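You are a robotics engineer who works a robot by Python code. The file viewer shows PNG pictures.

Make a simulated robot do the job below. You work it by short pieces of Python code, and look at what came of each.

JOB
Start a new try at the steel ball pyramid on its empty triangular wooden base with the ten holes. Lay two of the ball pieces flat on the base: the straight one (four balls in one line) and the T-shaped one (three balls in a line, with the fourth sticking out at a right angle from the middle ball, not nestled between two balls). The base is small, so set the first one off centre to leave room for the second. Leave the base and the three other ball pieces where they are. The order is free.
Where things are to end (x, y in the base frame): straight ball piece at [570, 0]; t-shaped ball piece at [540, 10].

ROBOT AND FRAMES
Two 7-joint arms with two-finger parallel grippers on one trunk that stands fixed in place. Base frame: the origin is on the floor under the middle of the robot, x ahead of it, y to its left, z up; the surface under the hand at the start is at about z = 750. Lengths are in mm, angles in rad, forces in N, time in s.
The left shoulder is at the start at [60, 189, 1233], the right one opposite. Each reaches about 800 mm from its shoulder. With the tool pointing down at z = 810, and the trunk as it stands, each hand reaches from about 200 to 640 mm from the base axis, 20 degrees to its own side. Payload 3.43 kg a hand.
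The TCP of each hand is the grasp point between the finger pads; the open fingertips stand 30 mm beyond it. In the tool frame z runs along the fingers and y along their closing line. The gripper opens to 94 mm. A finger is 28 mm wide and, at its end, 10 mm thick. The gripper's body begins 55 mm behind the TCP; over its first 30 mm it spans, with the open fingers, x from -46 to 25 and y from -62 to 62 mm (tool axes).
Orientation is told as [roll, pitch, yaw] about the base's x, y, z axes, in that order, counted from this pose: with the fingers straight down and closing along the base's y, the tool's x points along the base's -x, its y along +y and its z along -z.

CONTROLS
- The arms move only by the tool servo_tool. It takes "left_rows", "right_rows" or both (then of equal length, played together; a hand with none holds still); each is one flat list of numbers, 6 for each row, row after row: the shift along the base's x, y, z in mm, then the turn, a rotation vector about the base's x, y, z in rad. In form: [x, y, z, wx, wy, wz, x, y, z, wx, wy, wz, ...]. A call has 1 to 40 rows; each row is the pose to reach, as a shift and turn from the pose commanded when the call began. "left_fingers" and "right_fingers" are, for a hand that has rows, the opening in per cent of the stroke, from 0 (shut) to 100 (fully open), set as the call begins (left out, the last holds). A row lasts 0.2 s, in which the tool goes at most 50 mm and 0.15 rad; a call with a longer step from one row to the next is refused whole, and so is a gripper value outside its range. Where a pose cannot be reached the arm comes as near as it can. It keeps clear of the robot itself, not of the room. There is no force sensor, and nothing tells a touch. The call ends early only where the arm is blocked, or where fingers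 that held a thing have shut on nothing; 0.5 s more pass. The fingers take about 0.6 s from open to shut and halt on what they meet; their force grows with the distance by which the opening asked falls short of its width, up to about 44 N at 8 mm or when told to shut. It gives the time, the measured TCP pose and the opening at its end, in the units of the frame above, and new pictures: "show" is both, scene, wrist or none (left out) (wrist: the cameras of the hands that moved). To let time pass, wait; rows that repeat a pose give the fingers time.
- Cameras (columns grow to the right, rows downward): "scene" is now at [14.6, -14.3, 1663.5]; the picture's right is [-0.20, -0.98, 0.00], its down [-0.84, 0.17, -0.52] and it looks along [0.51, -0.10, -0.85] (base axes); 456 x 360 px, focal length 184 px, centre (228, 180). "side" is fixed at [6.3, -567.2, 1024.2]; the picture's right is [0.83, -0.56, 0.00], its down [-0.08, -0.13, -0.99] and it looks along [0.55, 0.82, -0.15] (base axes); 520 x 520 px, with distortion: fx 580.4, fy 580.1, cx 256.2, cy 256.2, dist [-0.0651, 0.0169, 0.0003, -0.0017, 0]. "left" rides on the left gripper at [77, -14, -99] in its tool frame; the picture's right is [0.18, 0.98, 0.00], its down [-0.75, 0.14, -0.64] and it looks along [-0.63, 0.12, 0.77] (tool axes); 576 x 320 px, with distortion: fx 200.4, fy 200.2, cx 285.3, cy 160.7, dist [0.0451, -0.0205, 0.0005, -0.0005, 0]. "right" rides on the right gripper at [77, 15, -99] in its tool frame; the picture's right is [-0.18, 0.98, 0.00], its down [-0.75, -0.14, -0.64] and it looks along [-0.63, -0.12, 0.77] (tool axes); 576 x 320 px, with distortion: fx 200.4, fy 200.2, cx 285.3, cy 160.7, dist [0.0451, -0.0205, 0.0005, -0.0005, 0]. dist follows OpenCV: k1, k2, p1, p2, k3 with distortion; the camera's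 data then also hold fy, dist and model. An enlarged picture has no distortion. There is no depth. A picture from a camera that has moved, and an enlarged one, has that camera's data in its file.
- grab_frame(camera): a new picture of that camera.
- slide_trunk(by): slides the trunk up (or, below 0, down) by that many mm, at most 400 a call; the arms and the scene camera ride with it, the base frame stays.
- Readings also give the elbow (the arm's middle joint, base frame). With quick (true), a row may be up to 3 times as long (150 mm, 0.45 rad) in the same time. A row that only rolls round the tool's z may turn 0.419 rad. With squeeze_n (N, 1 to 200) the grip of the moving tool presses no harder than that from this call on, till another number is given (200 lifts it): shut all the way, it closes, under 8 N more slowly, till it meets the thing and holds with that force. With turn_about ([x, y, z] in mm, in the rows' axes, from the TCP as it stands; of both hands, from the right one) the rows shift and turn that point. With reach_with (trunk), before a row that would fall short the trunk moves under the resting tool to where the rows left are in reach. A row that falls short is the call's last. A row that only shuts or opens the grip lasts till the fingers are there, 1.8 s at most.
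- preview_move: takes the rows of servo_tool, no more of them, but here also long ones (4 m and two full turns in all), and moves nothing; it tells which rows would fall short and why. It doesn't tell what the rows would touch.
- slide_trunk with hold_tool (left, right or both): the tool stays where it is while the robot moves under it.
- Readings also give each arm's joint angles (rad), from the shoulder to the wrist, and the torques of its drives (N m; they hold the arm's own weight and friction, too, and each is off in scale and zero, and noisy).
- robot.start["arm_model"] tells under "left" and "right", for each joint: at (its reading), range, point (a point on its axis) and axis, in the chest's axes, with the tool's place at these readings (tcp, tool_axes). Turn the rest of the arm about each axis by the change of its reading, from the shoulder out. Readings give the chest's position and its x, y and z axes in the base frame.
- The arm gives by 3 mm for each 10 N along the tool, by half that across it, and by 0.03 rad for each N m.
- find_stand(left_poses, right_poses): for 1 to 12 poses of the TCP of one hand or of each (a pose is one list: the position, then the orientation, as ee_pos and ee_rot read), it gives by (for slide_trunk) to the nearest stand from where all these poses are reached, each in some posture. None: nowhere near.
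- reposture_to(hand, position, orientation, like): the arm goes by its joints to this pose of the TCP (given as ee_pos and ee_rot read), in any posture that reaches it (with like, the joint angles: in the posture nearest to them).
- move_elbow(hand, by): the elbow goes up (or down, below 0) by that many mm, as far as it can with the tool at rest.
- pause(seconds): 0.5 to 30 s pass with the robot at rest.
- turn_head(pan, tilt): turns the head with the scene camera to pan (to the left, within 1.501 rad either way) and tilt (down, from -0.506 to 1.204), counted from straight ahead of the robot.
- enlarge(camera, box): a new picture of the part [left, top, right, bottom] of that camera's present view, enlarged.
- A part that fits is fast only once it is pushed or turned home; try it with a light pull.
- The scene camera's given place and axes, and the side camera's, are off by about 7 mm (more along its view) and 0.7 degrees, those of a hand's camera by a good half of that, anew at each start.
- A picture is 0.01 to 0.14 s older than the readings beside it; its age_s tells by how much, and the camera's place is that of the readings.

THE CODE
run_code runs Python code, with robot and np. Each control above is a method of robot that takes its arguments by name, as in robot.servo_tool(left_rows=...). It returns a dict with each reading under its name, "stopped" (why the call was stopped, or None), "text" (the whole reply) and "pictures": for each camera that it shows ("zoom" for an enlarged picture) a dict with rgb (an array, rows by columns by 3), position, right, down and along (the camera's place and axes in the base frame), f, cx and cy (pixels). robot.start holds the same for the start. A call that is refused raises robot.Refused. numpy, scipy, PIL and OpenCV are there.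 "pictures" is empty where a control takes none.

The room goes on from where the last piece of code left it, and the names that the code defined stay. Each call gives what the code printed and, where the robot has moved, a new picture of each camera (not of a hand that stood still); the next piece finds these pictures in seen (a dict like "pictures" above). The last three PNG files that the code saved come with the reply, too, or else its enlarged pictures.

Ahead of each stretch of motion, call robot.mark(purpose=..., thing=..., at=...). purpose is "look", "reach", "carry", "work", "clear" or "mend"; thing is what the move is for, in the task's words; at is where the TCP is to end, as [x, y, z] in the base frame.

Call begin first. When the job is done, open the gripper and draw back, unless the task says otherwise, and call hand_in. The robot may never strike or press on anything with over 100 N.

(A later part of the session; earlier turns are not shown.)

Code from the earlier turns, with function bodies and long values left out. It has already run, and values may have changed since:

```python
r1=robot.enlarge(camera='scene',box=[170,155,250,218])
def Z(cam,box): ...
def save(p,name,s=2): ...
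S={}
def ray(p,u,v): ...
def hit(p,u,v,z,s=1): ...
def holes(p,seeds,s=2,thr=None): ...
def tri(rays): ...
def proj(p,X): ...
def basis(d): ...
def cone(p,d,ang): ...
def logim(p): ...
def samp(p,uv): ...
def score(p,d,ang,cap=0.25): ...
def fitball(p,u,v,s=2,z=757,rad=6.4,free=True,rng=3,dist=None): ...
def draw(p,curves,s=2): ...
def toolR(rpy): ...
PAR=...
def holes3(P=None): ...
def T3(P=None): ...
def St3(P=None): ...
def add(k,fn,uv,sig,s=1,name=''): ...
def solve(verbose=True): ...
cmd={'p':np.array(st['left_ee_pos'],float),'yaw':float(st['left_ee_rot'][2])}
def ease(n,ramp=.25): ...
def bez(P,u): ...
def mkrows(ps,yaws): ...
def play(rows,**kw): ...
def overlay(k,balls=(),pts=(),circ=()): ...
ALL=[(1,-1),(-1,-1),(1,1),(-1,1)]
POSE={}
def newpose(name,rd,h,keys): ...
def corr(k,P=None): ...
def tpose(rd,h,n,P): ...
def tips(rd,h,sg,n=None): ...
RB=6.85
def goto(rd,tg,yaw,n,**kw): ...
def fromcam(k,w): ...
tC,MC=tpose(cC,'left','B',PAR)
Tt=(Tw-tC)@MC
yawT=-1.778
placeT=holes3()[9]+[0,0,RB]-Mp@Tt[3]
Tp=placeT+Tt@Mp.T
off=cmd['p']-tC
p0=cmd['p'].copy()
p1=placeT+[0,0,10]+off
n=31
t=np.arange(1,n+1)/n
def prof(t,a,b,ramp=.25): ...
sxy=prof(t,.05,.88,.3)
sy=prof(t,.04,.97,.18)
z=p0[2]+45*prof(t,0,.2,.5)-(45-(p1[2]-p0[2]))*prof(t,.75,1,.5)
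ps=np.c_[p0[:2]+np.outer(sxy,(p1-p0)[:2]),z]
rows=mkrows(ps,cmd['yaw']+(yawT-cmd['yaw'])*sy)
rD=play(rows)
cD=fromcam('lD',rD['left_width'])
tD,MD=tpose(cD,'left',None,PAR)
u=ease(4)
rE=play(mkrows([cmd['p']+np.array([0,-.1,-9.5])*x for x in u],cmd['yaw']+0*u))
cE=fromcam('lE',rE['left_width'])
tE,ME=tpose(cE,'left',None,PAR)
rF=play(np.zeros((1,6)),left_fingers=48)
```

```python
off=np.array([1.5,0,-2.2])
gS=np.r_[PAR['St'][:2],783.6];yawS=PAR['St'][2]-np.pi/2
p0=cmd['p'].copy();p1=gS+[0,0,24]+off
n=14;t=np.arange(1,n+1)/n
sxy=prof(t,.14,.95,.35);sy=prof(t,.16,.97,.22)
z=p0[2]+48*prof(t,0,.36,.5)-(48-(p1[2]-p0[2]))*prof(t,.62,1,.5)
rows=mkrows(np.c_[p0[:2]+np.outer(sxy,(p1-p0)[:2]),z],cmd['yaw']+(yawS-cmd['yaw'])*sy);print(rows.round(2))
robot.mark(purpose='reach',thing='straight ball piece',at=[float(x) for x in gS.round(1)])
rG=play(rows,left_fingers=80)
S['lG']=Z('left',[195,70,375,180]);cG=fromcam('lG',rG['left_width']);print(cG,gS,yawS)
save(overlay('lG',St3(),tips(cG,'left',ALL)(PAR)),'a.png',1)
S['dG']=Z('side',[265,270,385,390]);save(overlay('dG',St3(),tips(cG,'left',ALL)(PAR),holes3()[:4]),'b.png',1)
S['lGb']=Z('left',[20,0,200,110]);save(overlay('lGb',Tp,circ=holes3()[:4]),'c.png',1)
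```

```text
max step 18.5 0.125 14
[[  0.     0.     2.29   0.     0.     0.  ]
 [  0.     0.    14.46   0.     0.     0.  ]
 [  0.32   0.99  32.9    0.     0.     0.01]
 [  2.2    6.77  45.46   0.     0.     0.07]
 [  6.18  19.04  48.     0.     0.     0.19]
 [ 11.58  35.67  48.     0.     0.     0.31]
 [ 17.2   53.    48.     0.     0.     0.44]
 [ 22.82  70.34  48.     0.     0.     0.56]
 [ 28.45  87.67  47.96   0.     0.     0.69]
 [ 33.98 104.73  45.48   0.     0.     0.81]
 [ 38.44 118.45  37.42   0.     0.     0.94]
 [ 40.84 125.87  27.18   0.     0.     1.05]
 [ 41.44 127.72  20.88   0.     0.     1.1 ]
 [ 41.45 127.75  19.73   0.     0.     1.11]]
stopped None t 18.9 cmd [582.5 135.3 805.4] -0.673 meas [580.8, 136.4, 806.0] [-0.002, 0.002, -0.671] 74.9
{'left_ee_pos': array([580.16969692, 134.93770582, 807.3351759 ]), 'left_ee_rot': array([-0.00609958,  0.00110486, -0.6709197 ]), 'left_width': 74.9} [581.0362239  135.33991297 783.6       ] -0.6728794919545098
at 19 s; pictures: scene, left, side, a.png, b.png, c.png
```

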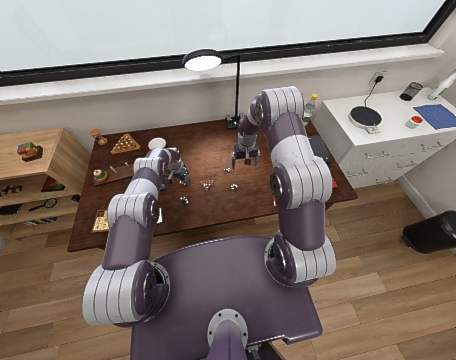

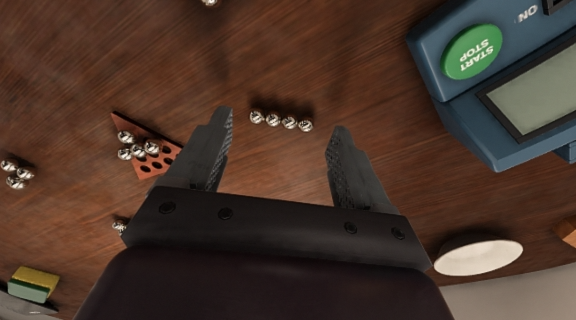

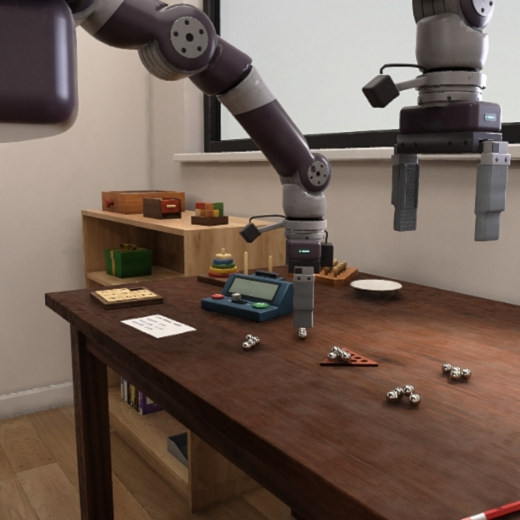

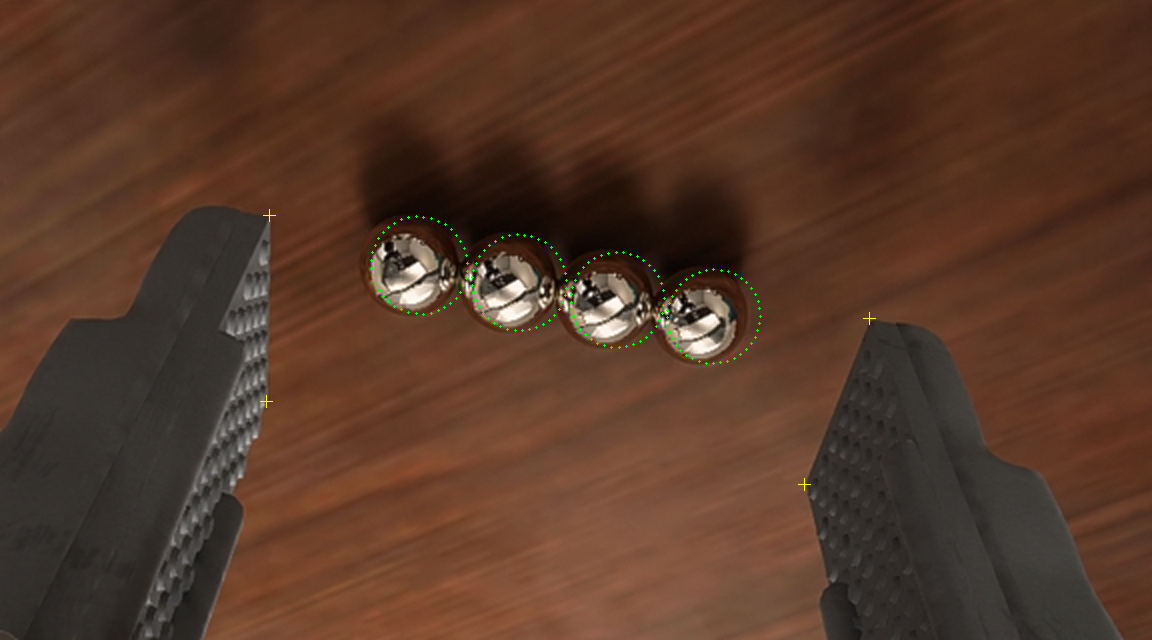

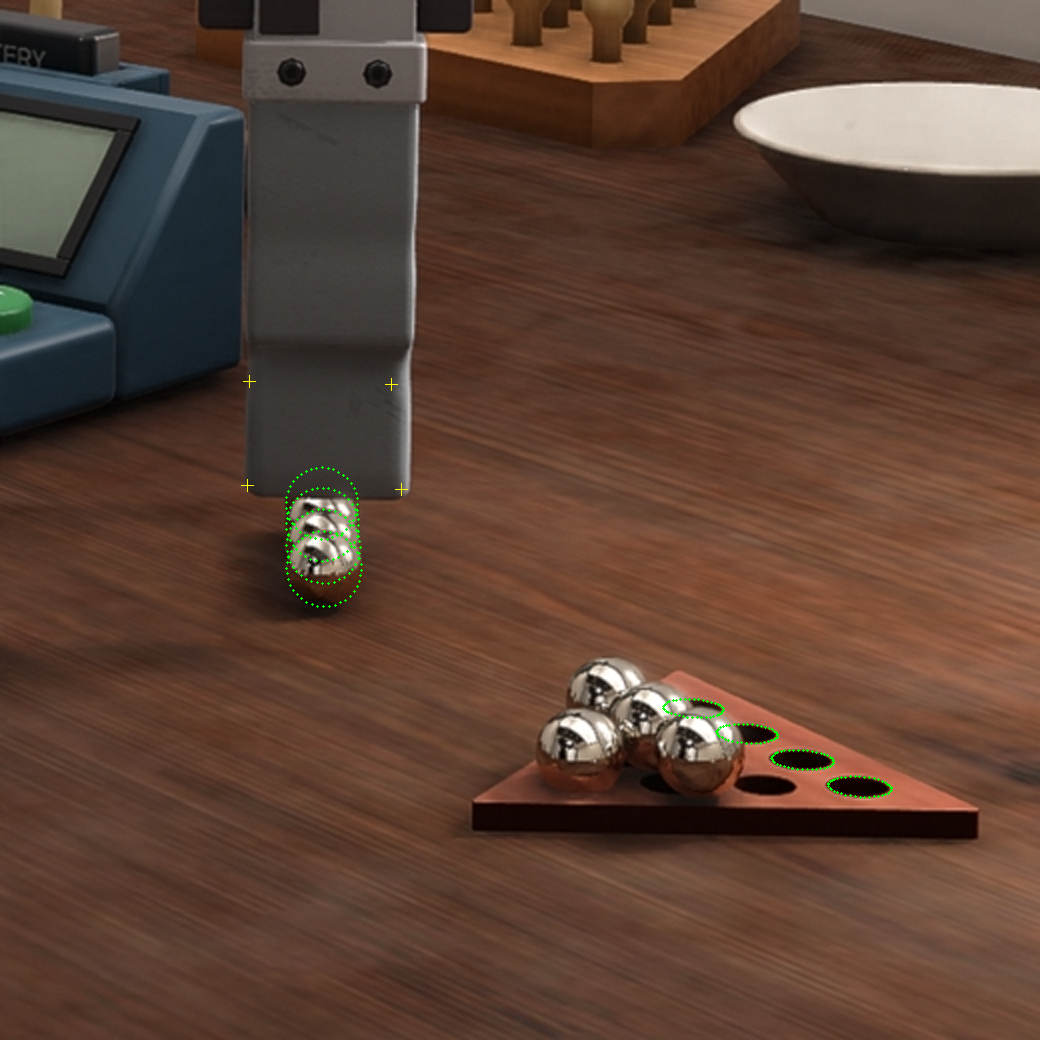

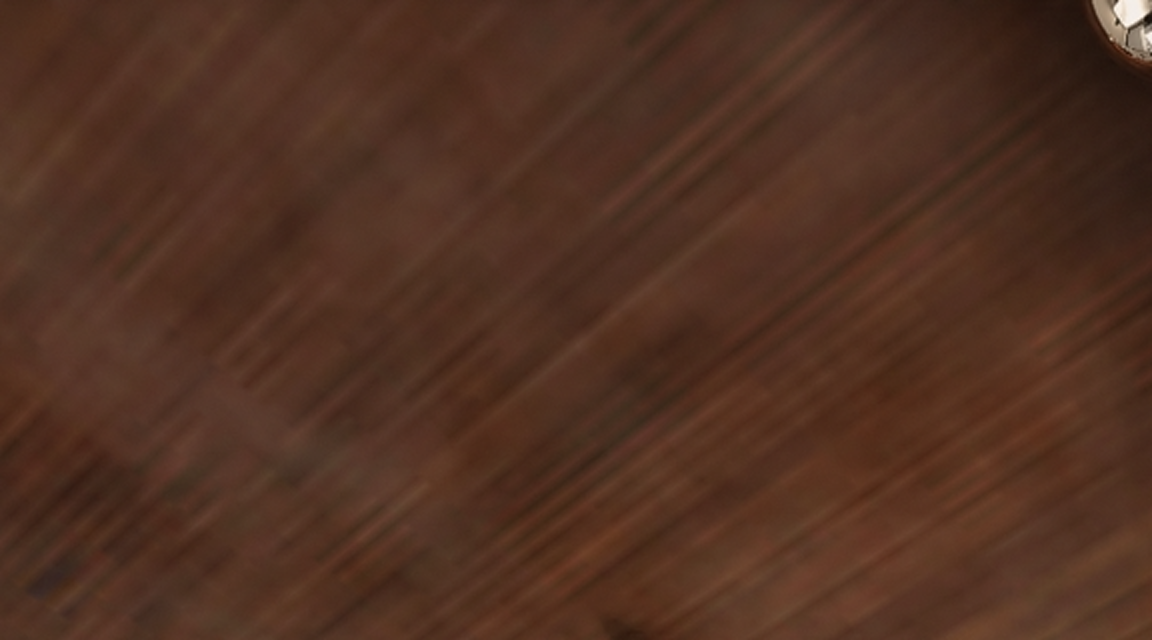

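```python
Sw=np.array([hit(corr('lG'),u,v,PAR['zt'][0]+RB,2) for u,v in [(702,317),(606,300),(508,283),(410,266)]])
tG,MG=tpose(cG,'left',None,PAR);d=Sw.mean(0)-tG;print(Sw.round(1),d,np.arctan2(*(Sw[0]-Sw[3])[1::-1])-np.pi/2)
u=ease(4);rH=play(mkrows([cmd['p']+np.array([d[0],d[1],-23.8])*x for x in u],cmd['yaw']+0*u))
S['lH']=Z('left',[195,70,375,180]);cH=fromcam('lH',rH['left_width']);print(cH)
save(overlay('lH',St3(),tips(cH,'left',ALL)(PAR)),'c.png',1)
if rH['stopped'] is None and abs(cH['left_ee_pos'][2]-783.3)<1.2:
    rI=play(np.zeros((1,6)),left_fingers=0,squeeze_n=16)
    S['lI']=Z('left',[195,70,375,180]);cI=fromcam('lI',rI['left_width']);print(cI)
    save(overlay('lI',St3(),tips(cI,'left',ALL)(PAR)),'a.png',1)
    S['dI']=Z('side',[265,295,355,385]);save(overlay('dI',St3(),tips(cI,'left',ALL)(PAR)),'b.png',1)
```

```text
[[593.9 150.9 757.3]
 [584.8 139.5 757.3]
 [575.7 128.1 757.3]
 [566.8 117.  757.3]] [  0.09968369  -1.05109095 -50.02082481] -0.6737785515295719
max step 7.9 0.0 4
stopped None t 20.3 cmd [582.6 134.3 781.6] -0.673 meas [581.6, 134.9, 782.0] [-0.004, 0.001, -0.668] 74.9
{'left_ee_pos': array([581.16798465, 134.71167429, 783.85517083]), 'left_ee_rot': array([-0.00441051, -0.00146243, -0.6709614 ]), 'left_width': 74.9}
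stopped None t 22.1 cmd [582.6 134.3 781.6] -0.673 meas [581.3, 134.8, 782.3] [-0.004, 0.001, -0.67] 56.0
{'left_ee_pos': array([580.43124999, 134.84636912, 782.61168644]), 'left_ee_rot': array([-0.00443781,  0.00285434, -0.6712507 ]), 'left_width': 56.0}
at 22 s; pictures: scene, left, side, c.png, a.png, b.png
```

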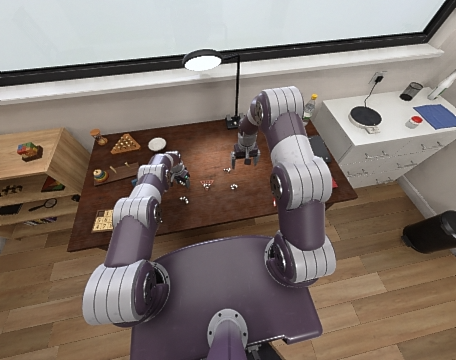

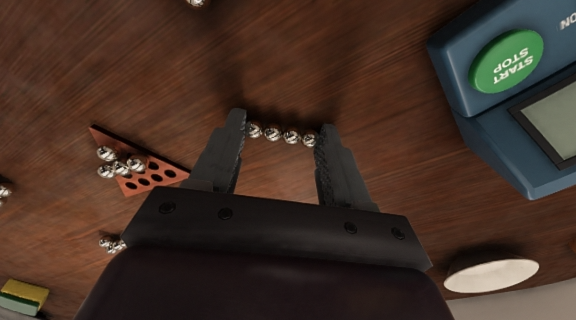

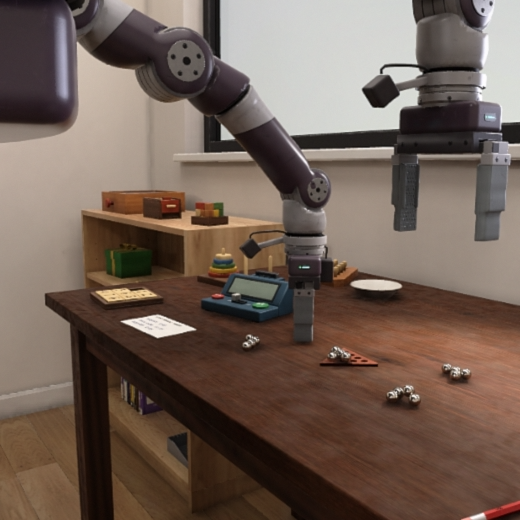

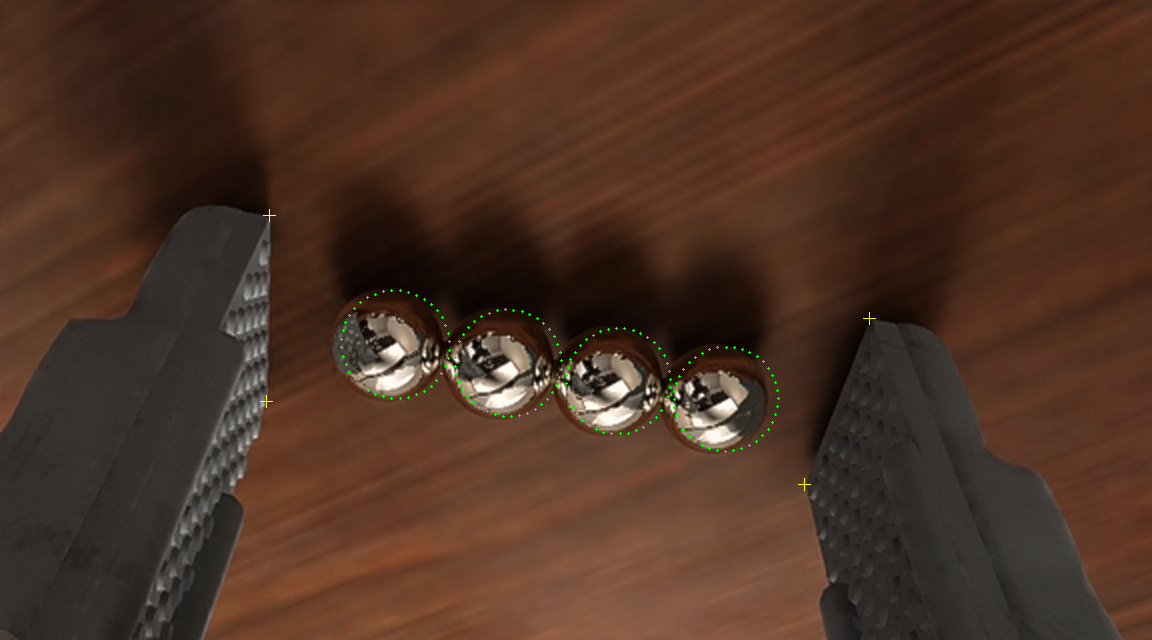

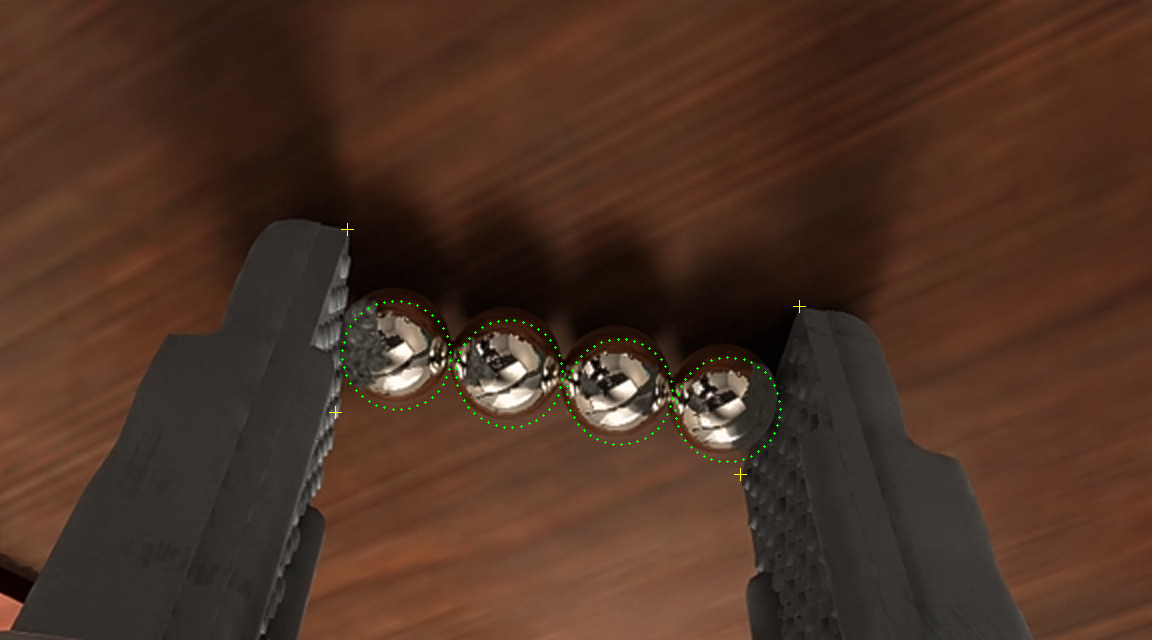

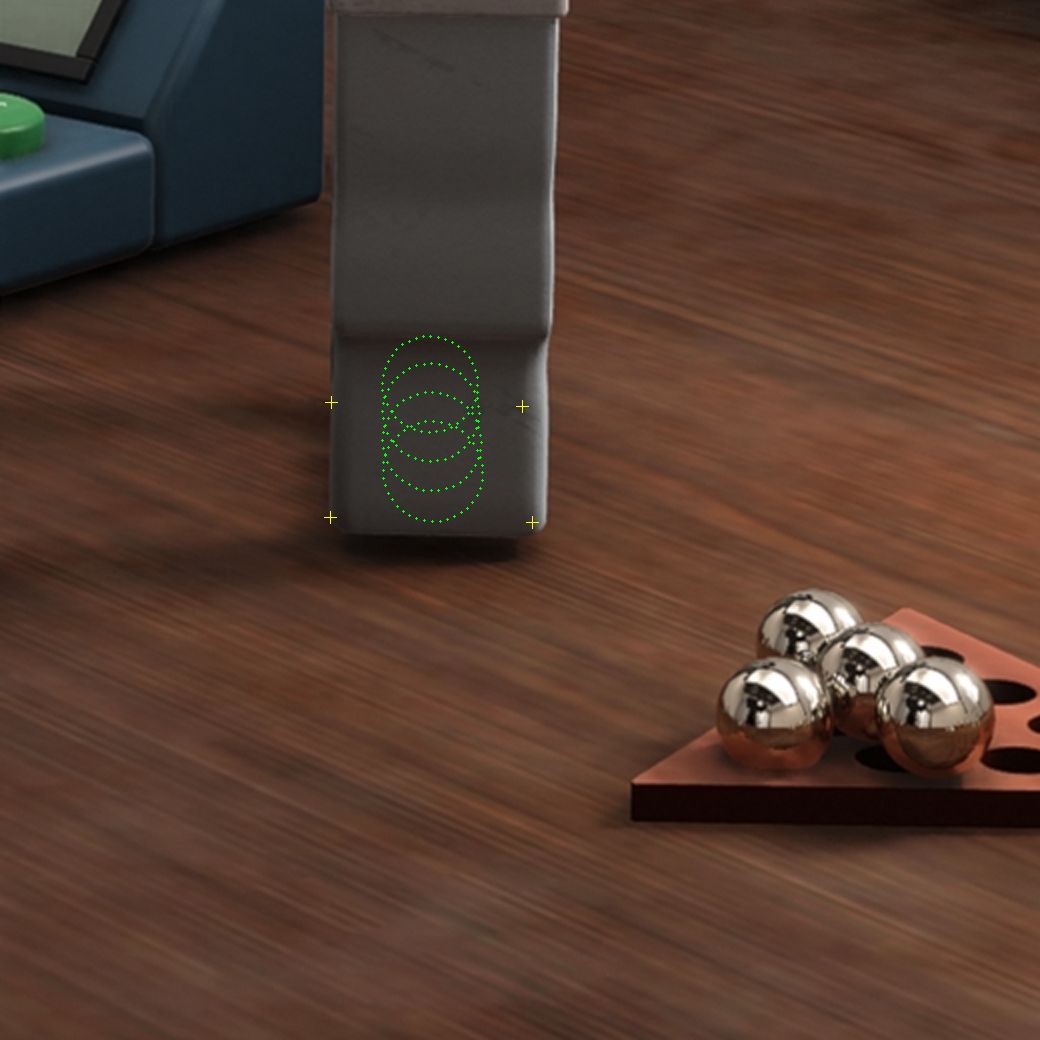

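```python
tI,MI=tpose(cI,'left',None,PAR)
Sw=np.array([hit(corr('lI'),u,v,tI[2]-25.7,2) for u,v in [(727,399),(619,381),(509,363),(397,345)]])
Stt=(Sw-tI)@MI;print(Stt.round(2))
yawP=PAR['base'][2];Mq=toolR([0,0,yawP])
placeS=holes3()[:4].mean(0)+[0,0,5.5]-Mq@Stt.mean(0);print(placeS)
off=np.array([1.4,-.3,-1.6])
p0=cmd['p'].copy();p1=placeS+[0,0,11]+off
n=13;t=np.arange(1,n+1)/n
sxy=prof(t,.1,.86,.35);sy=prof(t,.12,.86,.3)
z=p0[2]+42*prof(t,0,.36,.5)-(42-(p1[2]-p0[2]))*prof(t,.66,1,.5)
rows=mkrows(np.c_[p0[:2]+np.outer(sxy,(p1-p0)[:2]),z],cmd['yaw']+(yawP-cmd['yaw'])*sy)
robot.mark(purpose='carry',thing='straight ball piece',at=[float(x) for x in placeS.round(1)])
rJ=play(rows)
S['lJ']=Z('left',[195,60,375,170]);cJ=fromcam('lJ',rJ['left_width']);print(cJ)
tJ,MJ=tpose(cJ,'left',None,PAR);SJ=tJ+Stt@MJ.T;print(SJ.round(1),holes3()[:4].round(1),sep='\n')
save(overlay('lJ',SJ,tips(cJ,'left',ALL)(PAR),holes3()[:7]),'a.png',1)
S['dJ']=Z('side',[305,305,392,392]);save(overlay('dJ',SJ,tips(cJ,'left',ALL)(PAR),holes3()[:4]),'b.png',1)
S['rJ']=Z('right',[365,35,473,103]);POSE['rJ']=POSE['rb'];save(overlay('rJ',SJ,tips(cJ,'left',ALL)(PAR),holes3()[:4]),'c.png',1)
```

```text
[[  1.12  22.26  25.6 ]
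 [  1.17   7.74  25.67]
 [  1.17  -6.74  25.73]
 [  1.12 -21.16  25.8 ]]
[571.08049756   2.80935533 786.12588734]
max step 20.6 0.082 13
stopped None t 25.5 cmd [572.5   2.5 795.5] -0.12 meas [571.9, 2.2, 796.2] [-0.003, 0.002, -0.119] 56.0
{'left_ee_pos': array([571.16652959,   1.79649177, 797.6338141 ]), 'left_ee_rot': array([-0.00294614,  0.0015587 , -0.11840804]), 'left_width': 56.0}
[[572.6  24.  772. ]
 [570.9   9.5 771.9]
 [569.2  -4.8 771.9]
 [567.5 -19.1 771.9]]
[[572.7  25.8 754.9]
 [570.9  10.9 754.9]
 [569.1  -4.  754.9]
 [567.3 -18.8 754.9]]
at 26 s; pictures: scene, left, side, a.png, b.png, c.png
```

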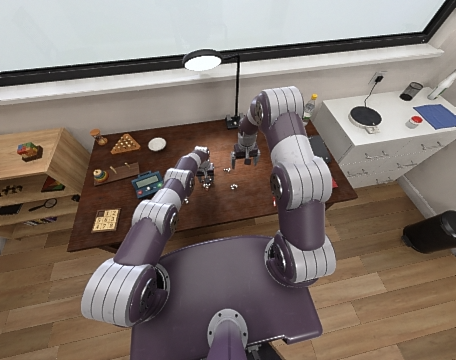

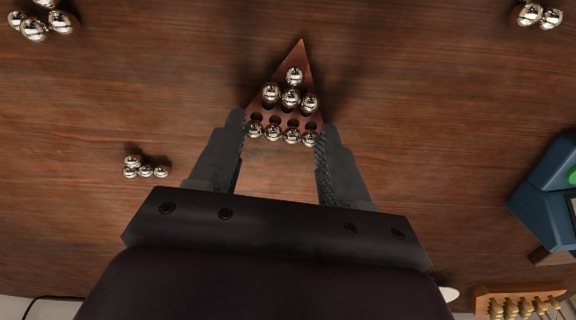

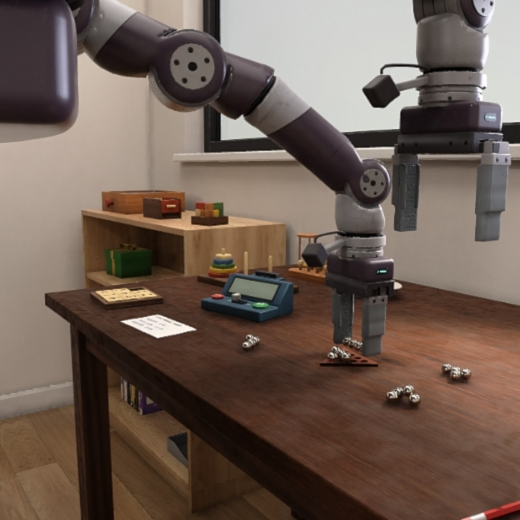

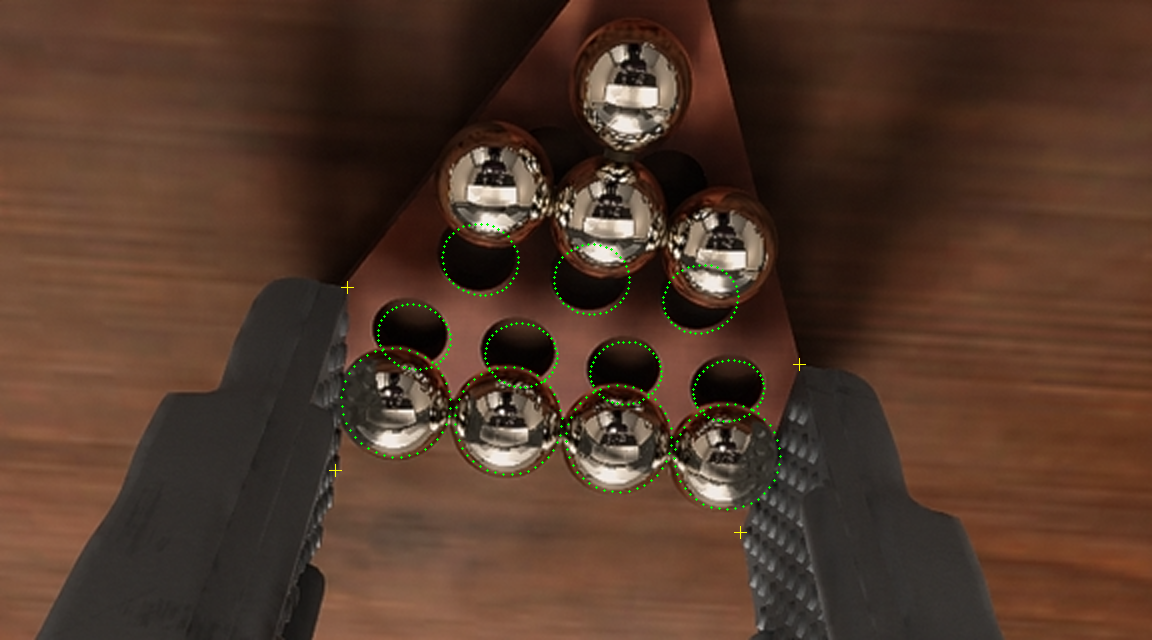

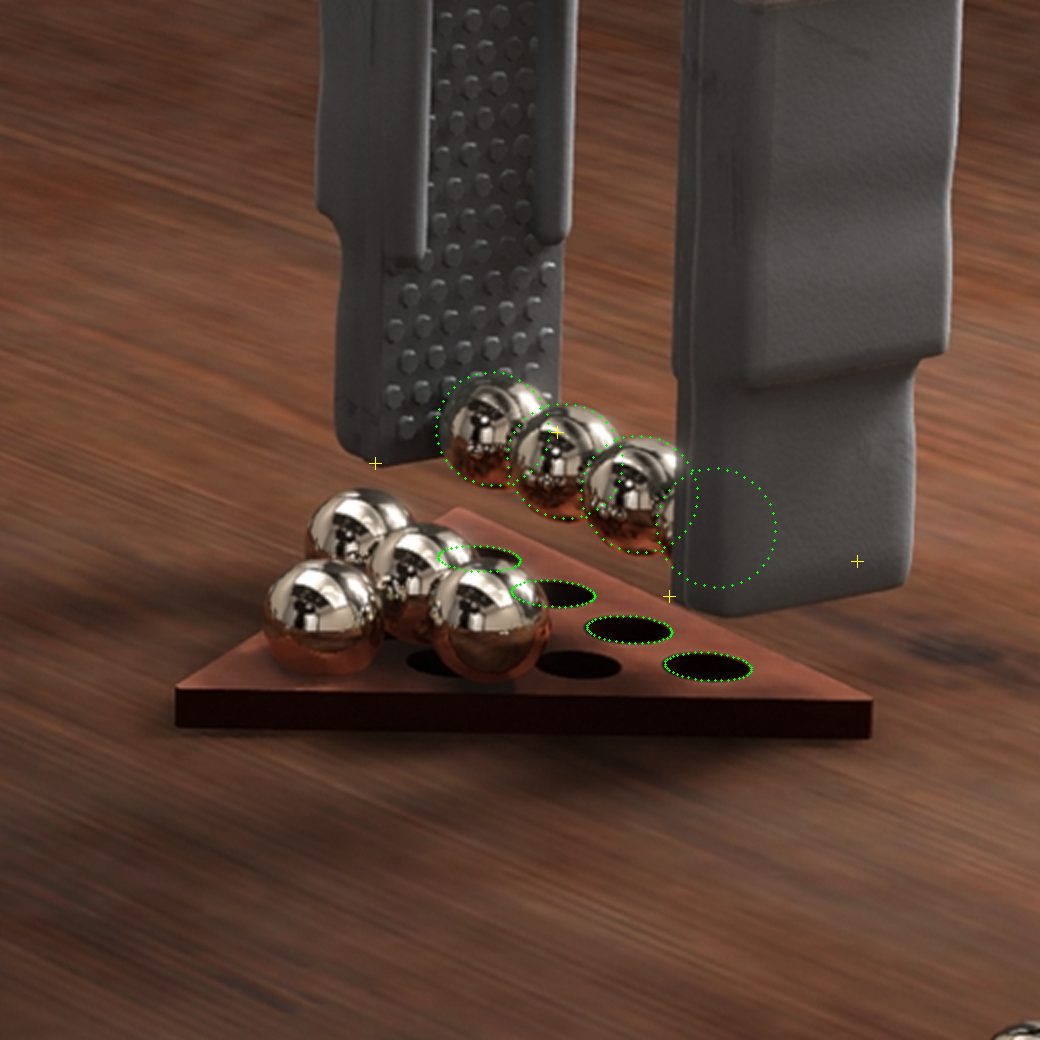

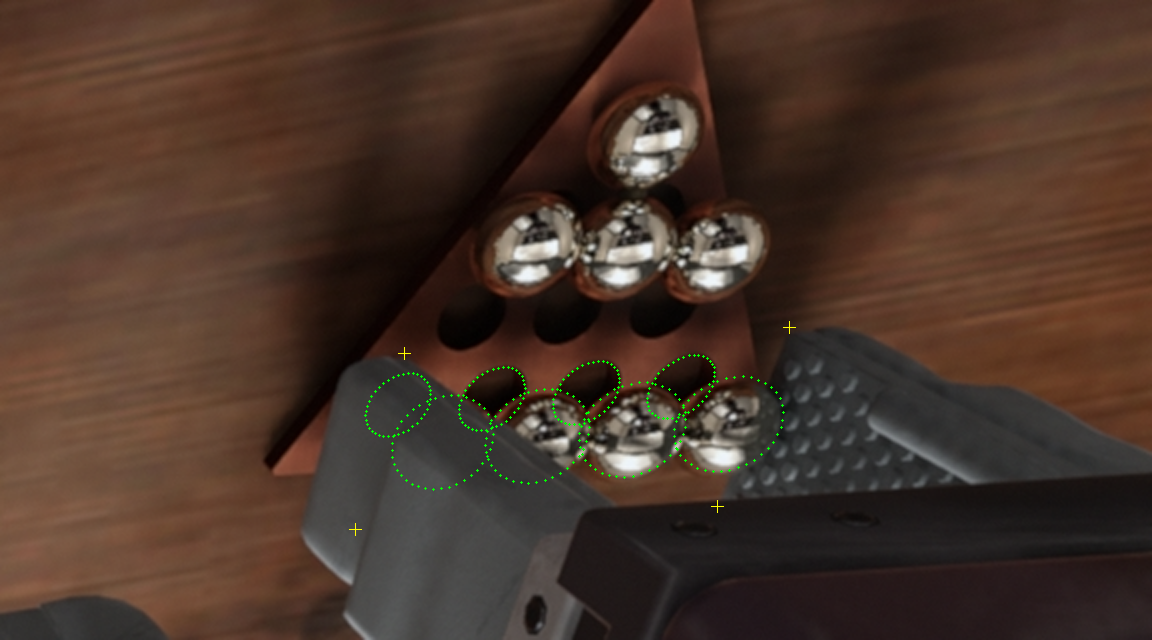

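```python
u=ease(4);rK=play(mkrows([cmd['p']+np.array([-.7,.8,-11.2])*x for x in u],cmd['yaw']+0*u))
S['lK']=Z('left',[195,60,375,170]);cK=fromcam('lK',rK['left_width']);print(cK)
tK,MK=tpose(cK,'left',None,PAR);SK=tK+Stt@MK.T;print(SK.round(1))
Sp=placeS+Stt@Mq.T+[-.25,.1,-.4]
save(overlay('lK',Sp,tips(cK,'left',ALL)(PAR),holes3()[4:7]),'a.png',1)
S['dK']=Z('side',[305,305,392,392]);save(overlay('dK',Sp,tips(cK,'left',ALL)(PAR)),'b.png',1)
S['rK']=Z('right',[365,35,473,103]);POSE['rK']=POSE['rb'];save(overlay('rK',Sp),'c.png',1)
```

```text
max step 3.8 0.0 4
stopped None t 26.7 cmd [571.8   3.3 784.3] -0.12 meas [570.7, 2.8, 785.9] [-0.003, 0.002, -0.119] 56.0
{'left_ee_pos': array([568.99331992,   2.19922702, 785.98281024]), 'left_ee_rot': array([-0.0019955 ,  0.00121291, -0.11819848]), 'left_width': 56.0}
[[570.5  24.4 760.3]
 [568.7  10.  760.3]
 [567.   -4.4 760.3]
 [565.3 -18.7 760.2]]
at 27 s; pictures: scene, left, side, a.png, b.png, c.png
```

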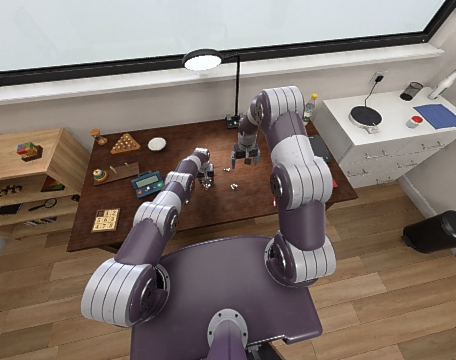

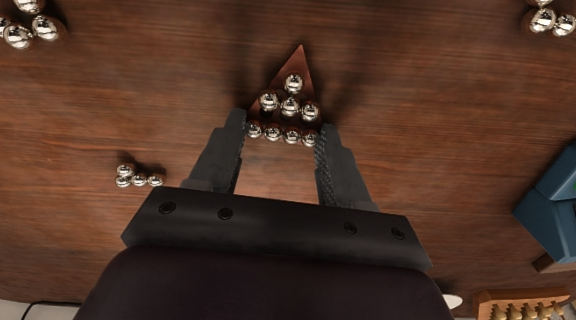

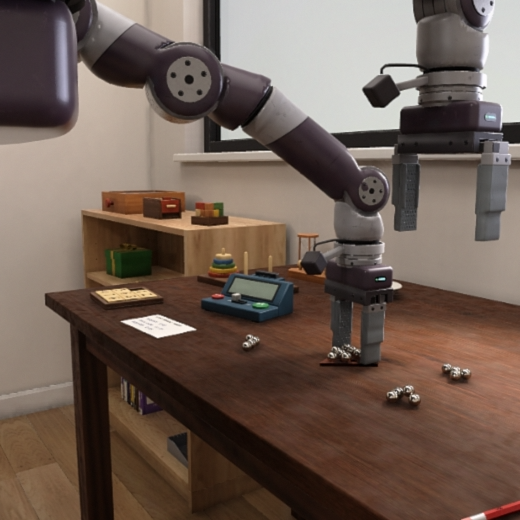

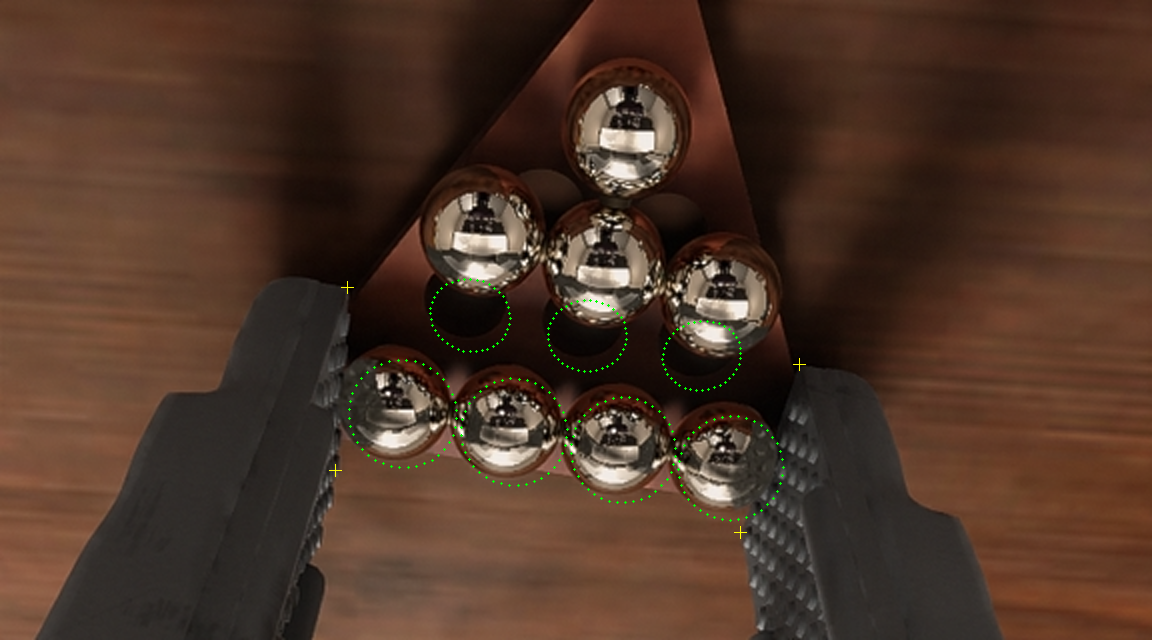

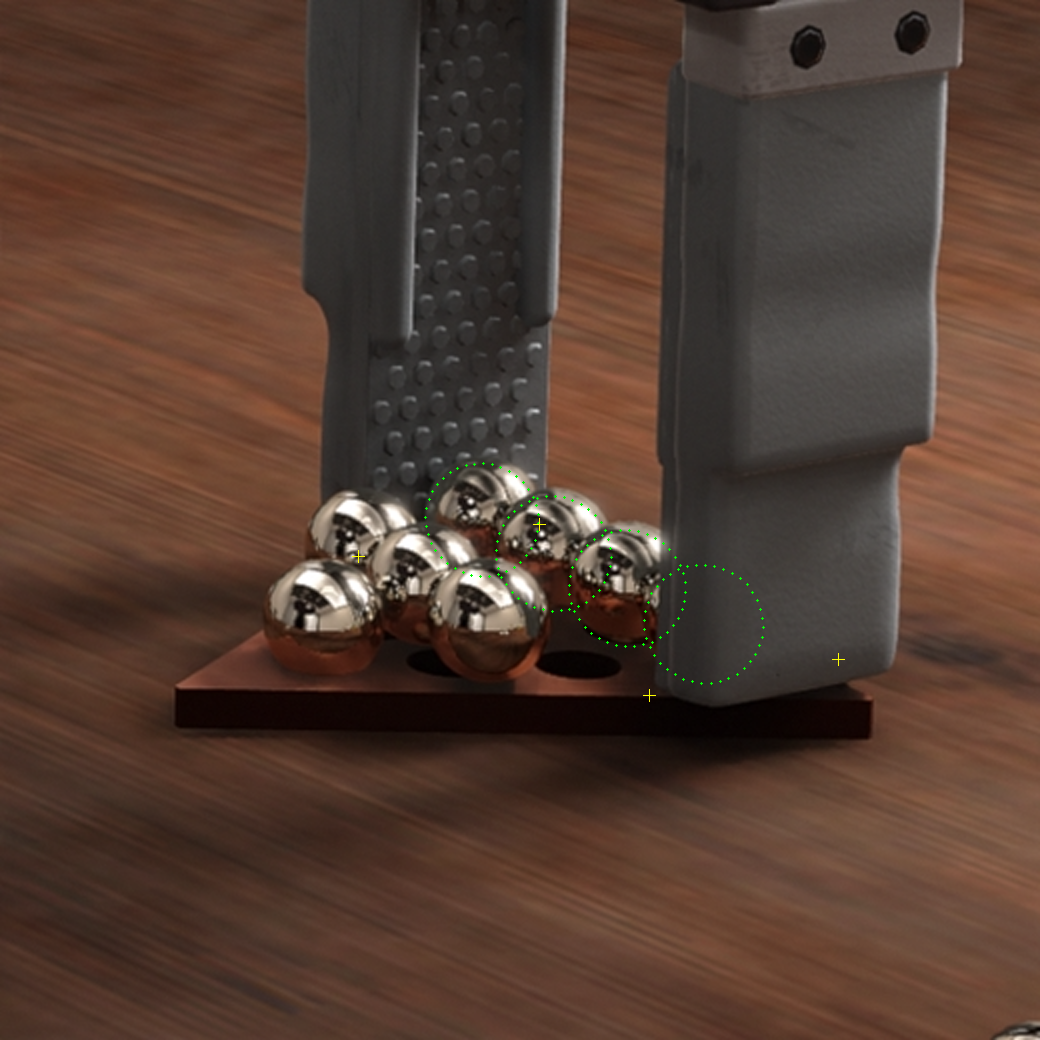

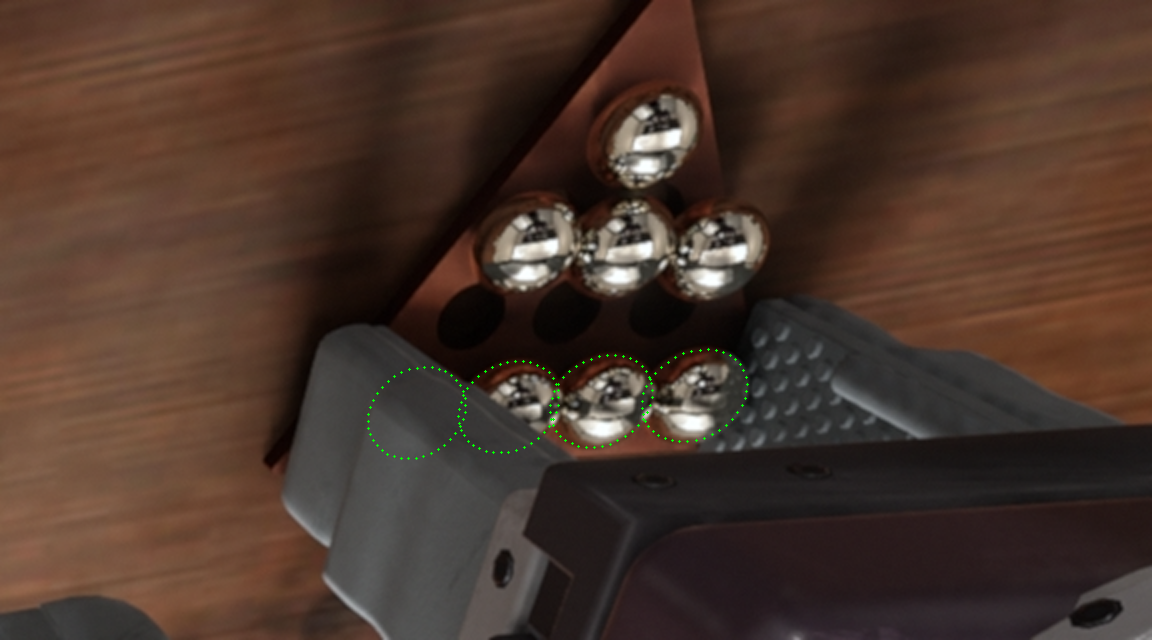

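```python
home=np.array([500,130,930.])
robot.mark(purpose='clear',thing='straight ball piece',at=[float(x) for x in home])
rL=play(np.zeros((1,6)),left_fingers=82)
S['lL']=Z('left',[195,40,375,170]);save(S['lL'],'a.png')
if rL['left_width']>70:
    u=ease(11);p0=cmd['p'].copy()
    rM=play(mkrows([bez([p0,p0+[0,0,70],p0+[0,0,130],home],x) for x in u],cmd['yaw']+0*u),left_fingers=100)
S['dM']=Z('side',[305,305,392,392]);save(overlay('dM',np.vstack([Sp,Tp])),'b.png',1)
S['rM']=Z('right',[365,25,473,93]);POSE['rM']=POSE['rb'];save(overlay('rM',np.vstack([Sp,Tp])),'c.png',1)
```

```text
stopped None t 27.4 cmd [571.8   3.3 784.3] -0.12 meas [570.9, 2.9, 786.0] [-0.003, 0.002, -0.119] 76.7
max step 38.8 0.0 11
stopped None t 30.6 cmd [500. 130. 930.] -0.12 meas [498.9, 130.7, 931.9] [-0.003, 0.003, -0.119] 93.7
at 31 s; pictures: scene, left, side, a.png, b.png, c.png
```

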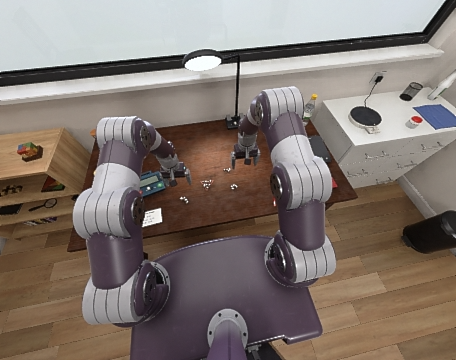

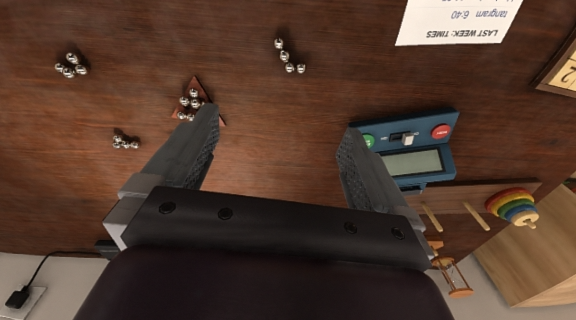

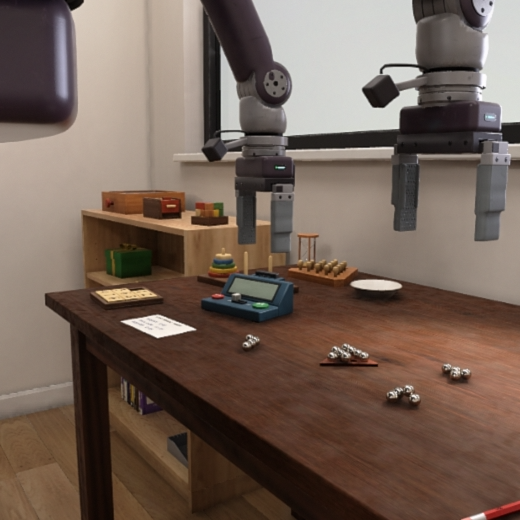

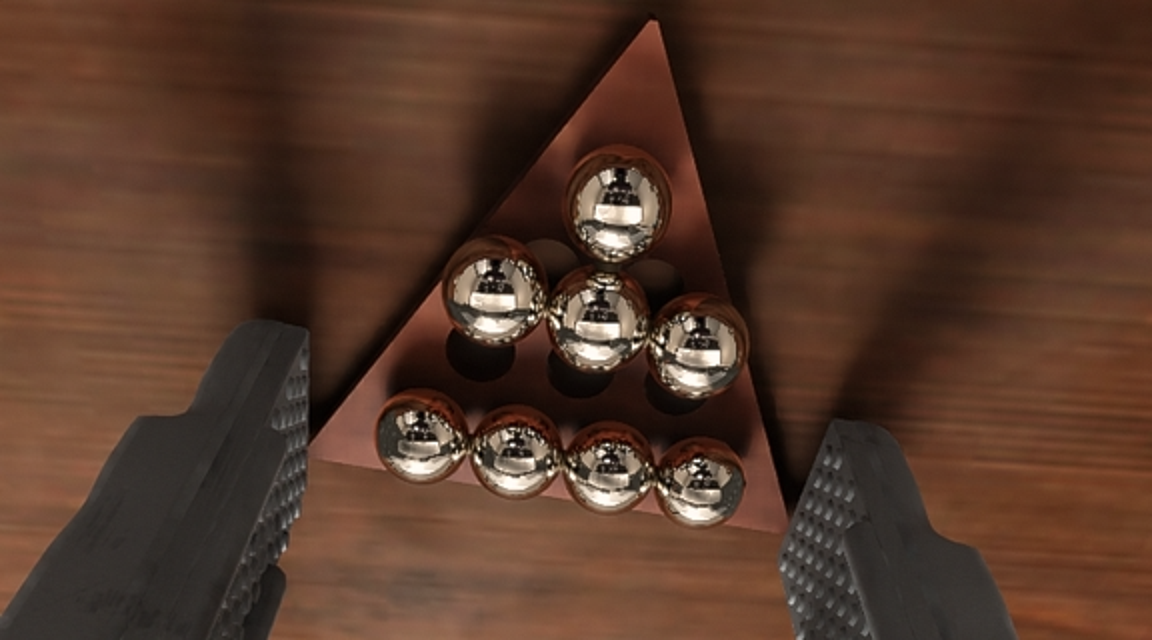

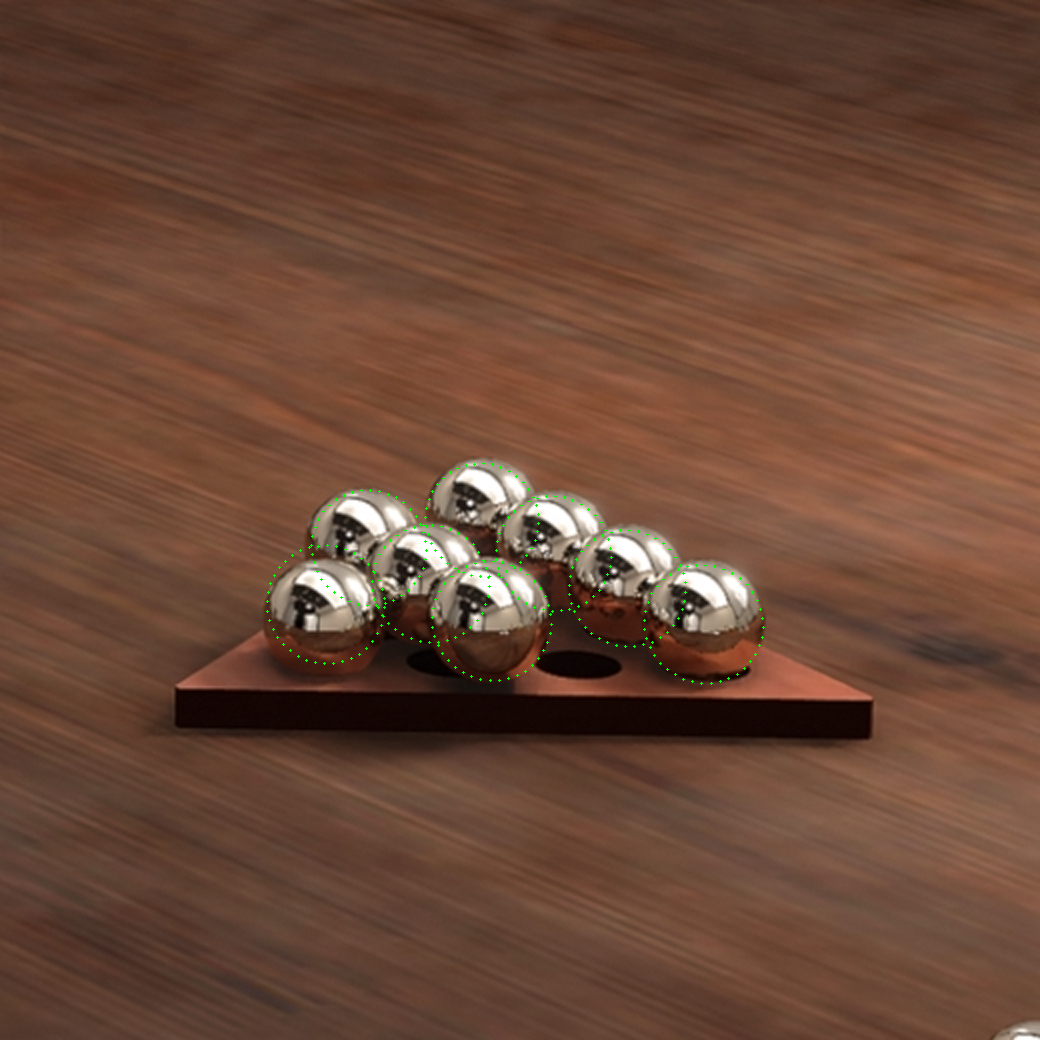

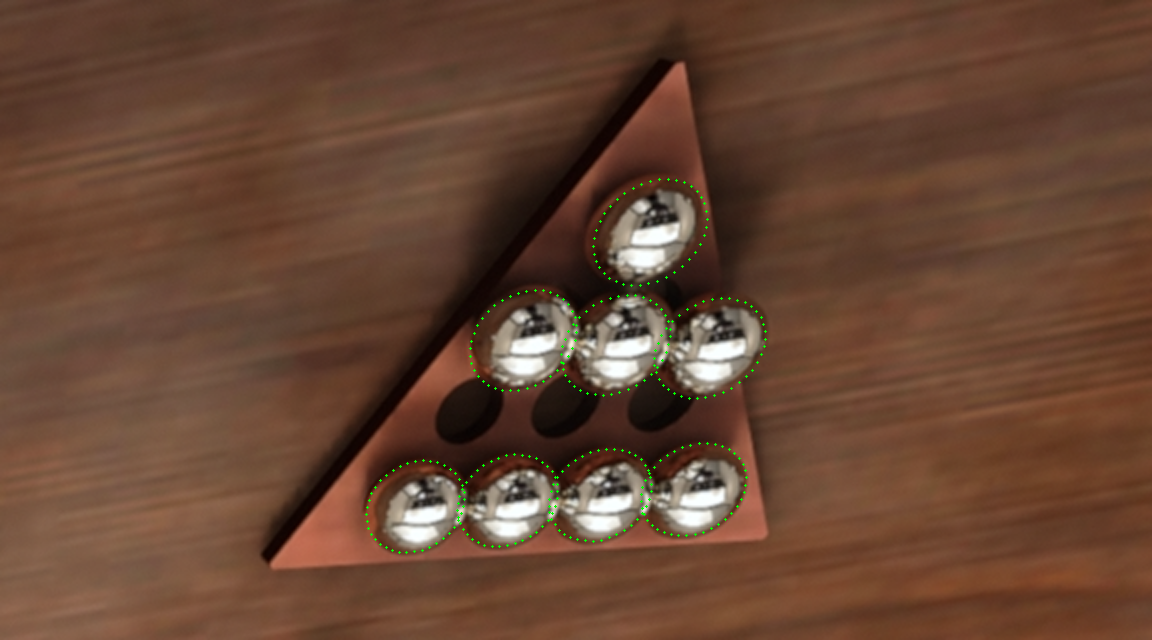

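```python
e=Z('scene',[170,155,250,218])
save(np.hstack([r1['pictures']['zoom']['rgb'],e['rgb']]),'a.png',1.5)
print('straight',Sp.mean(0).round(1),'T',Tp.mean(0).round(1))
```

```text
straight [569.8   3.6 760. ] T [542.9   7.2 761.8]
at 31 s; pictures: a.png
```

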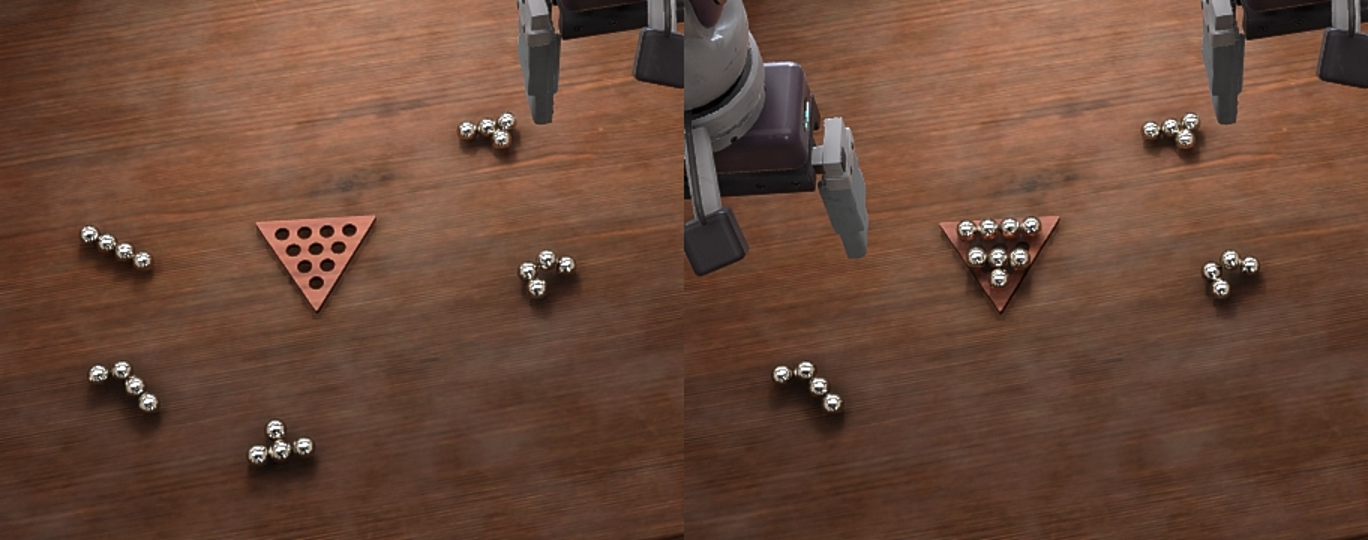

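Request:
hand_in()

```text
Handed in.
```

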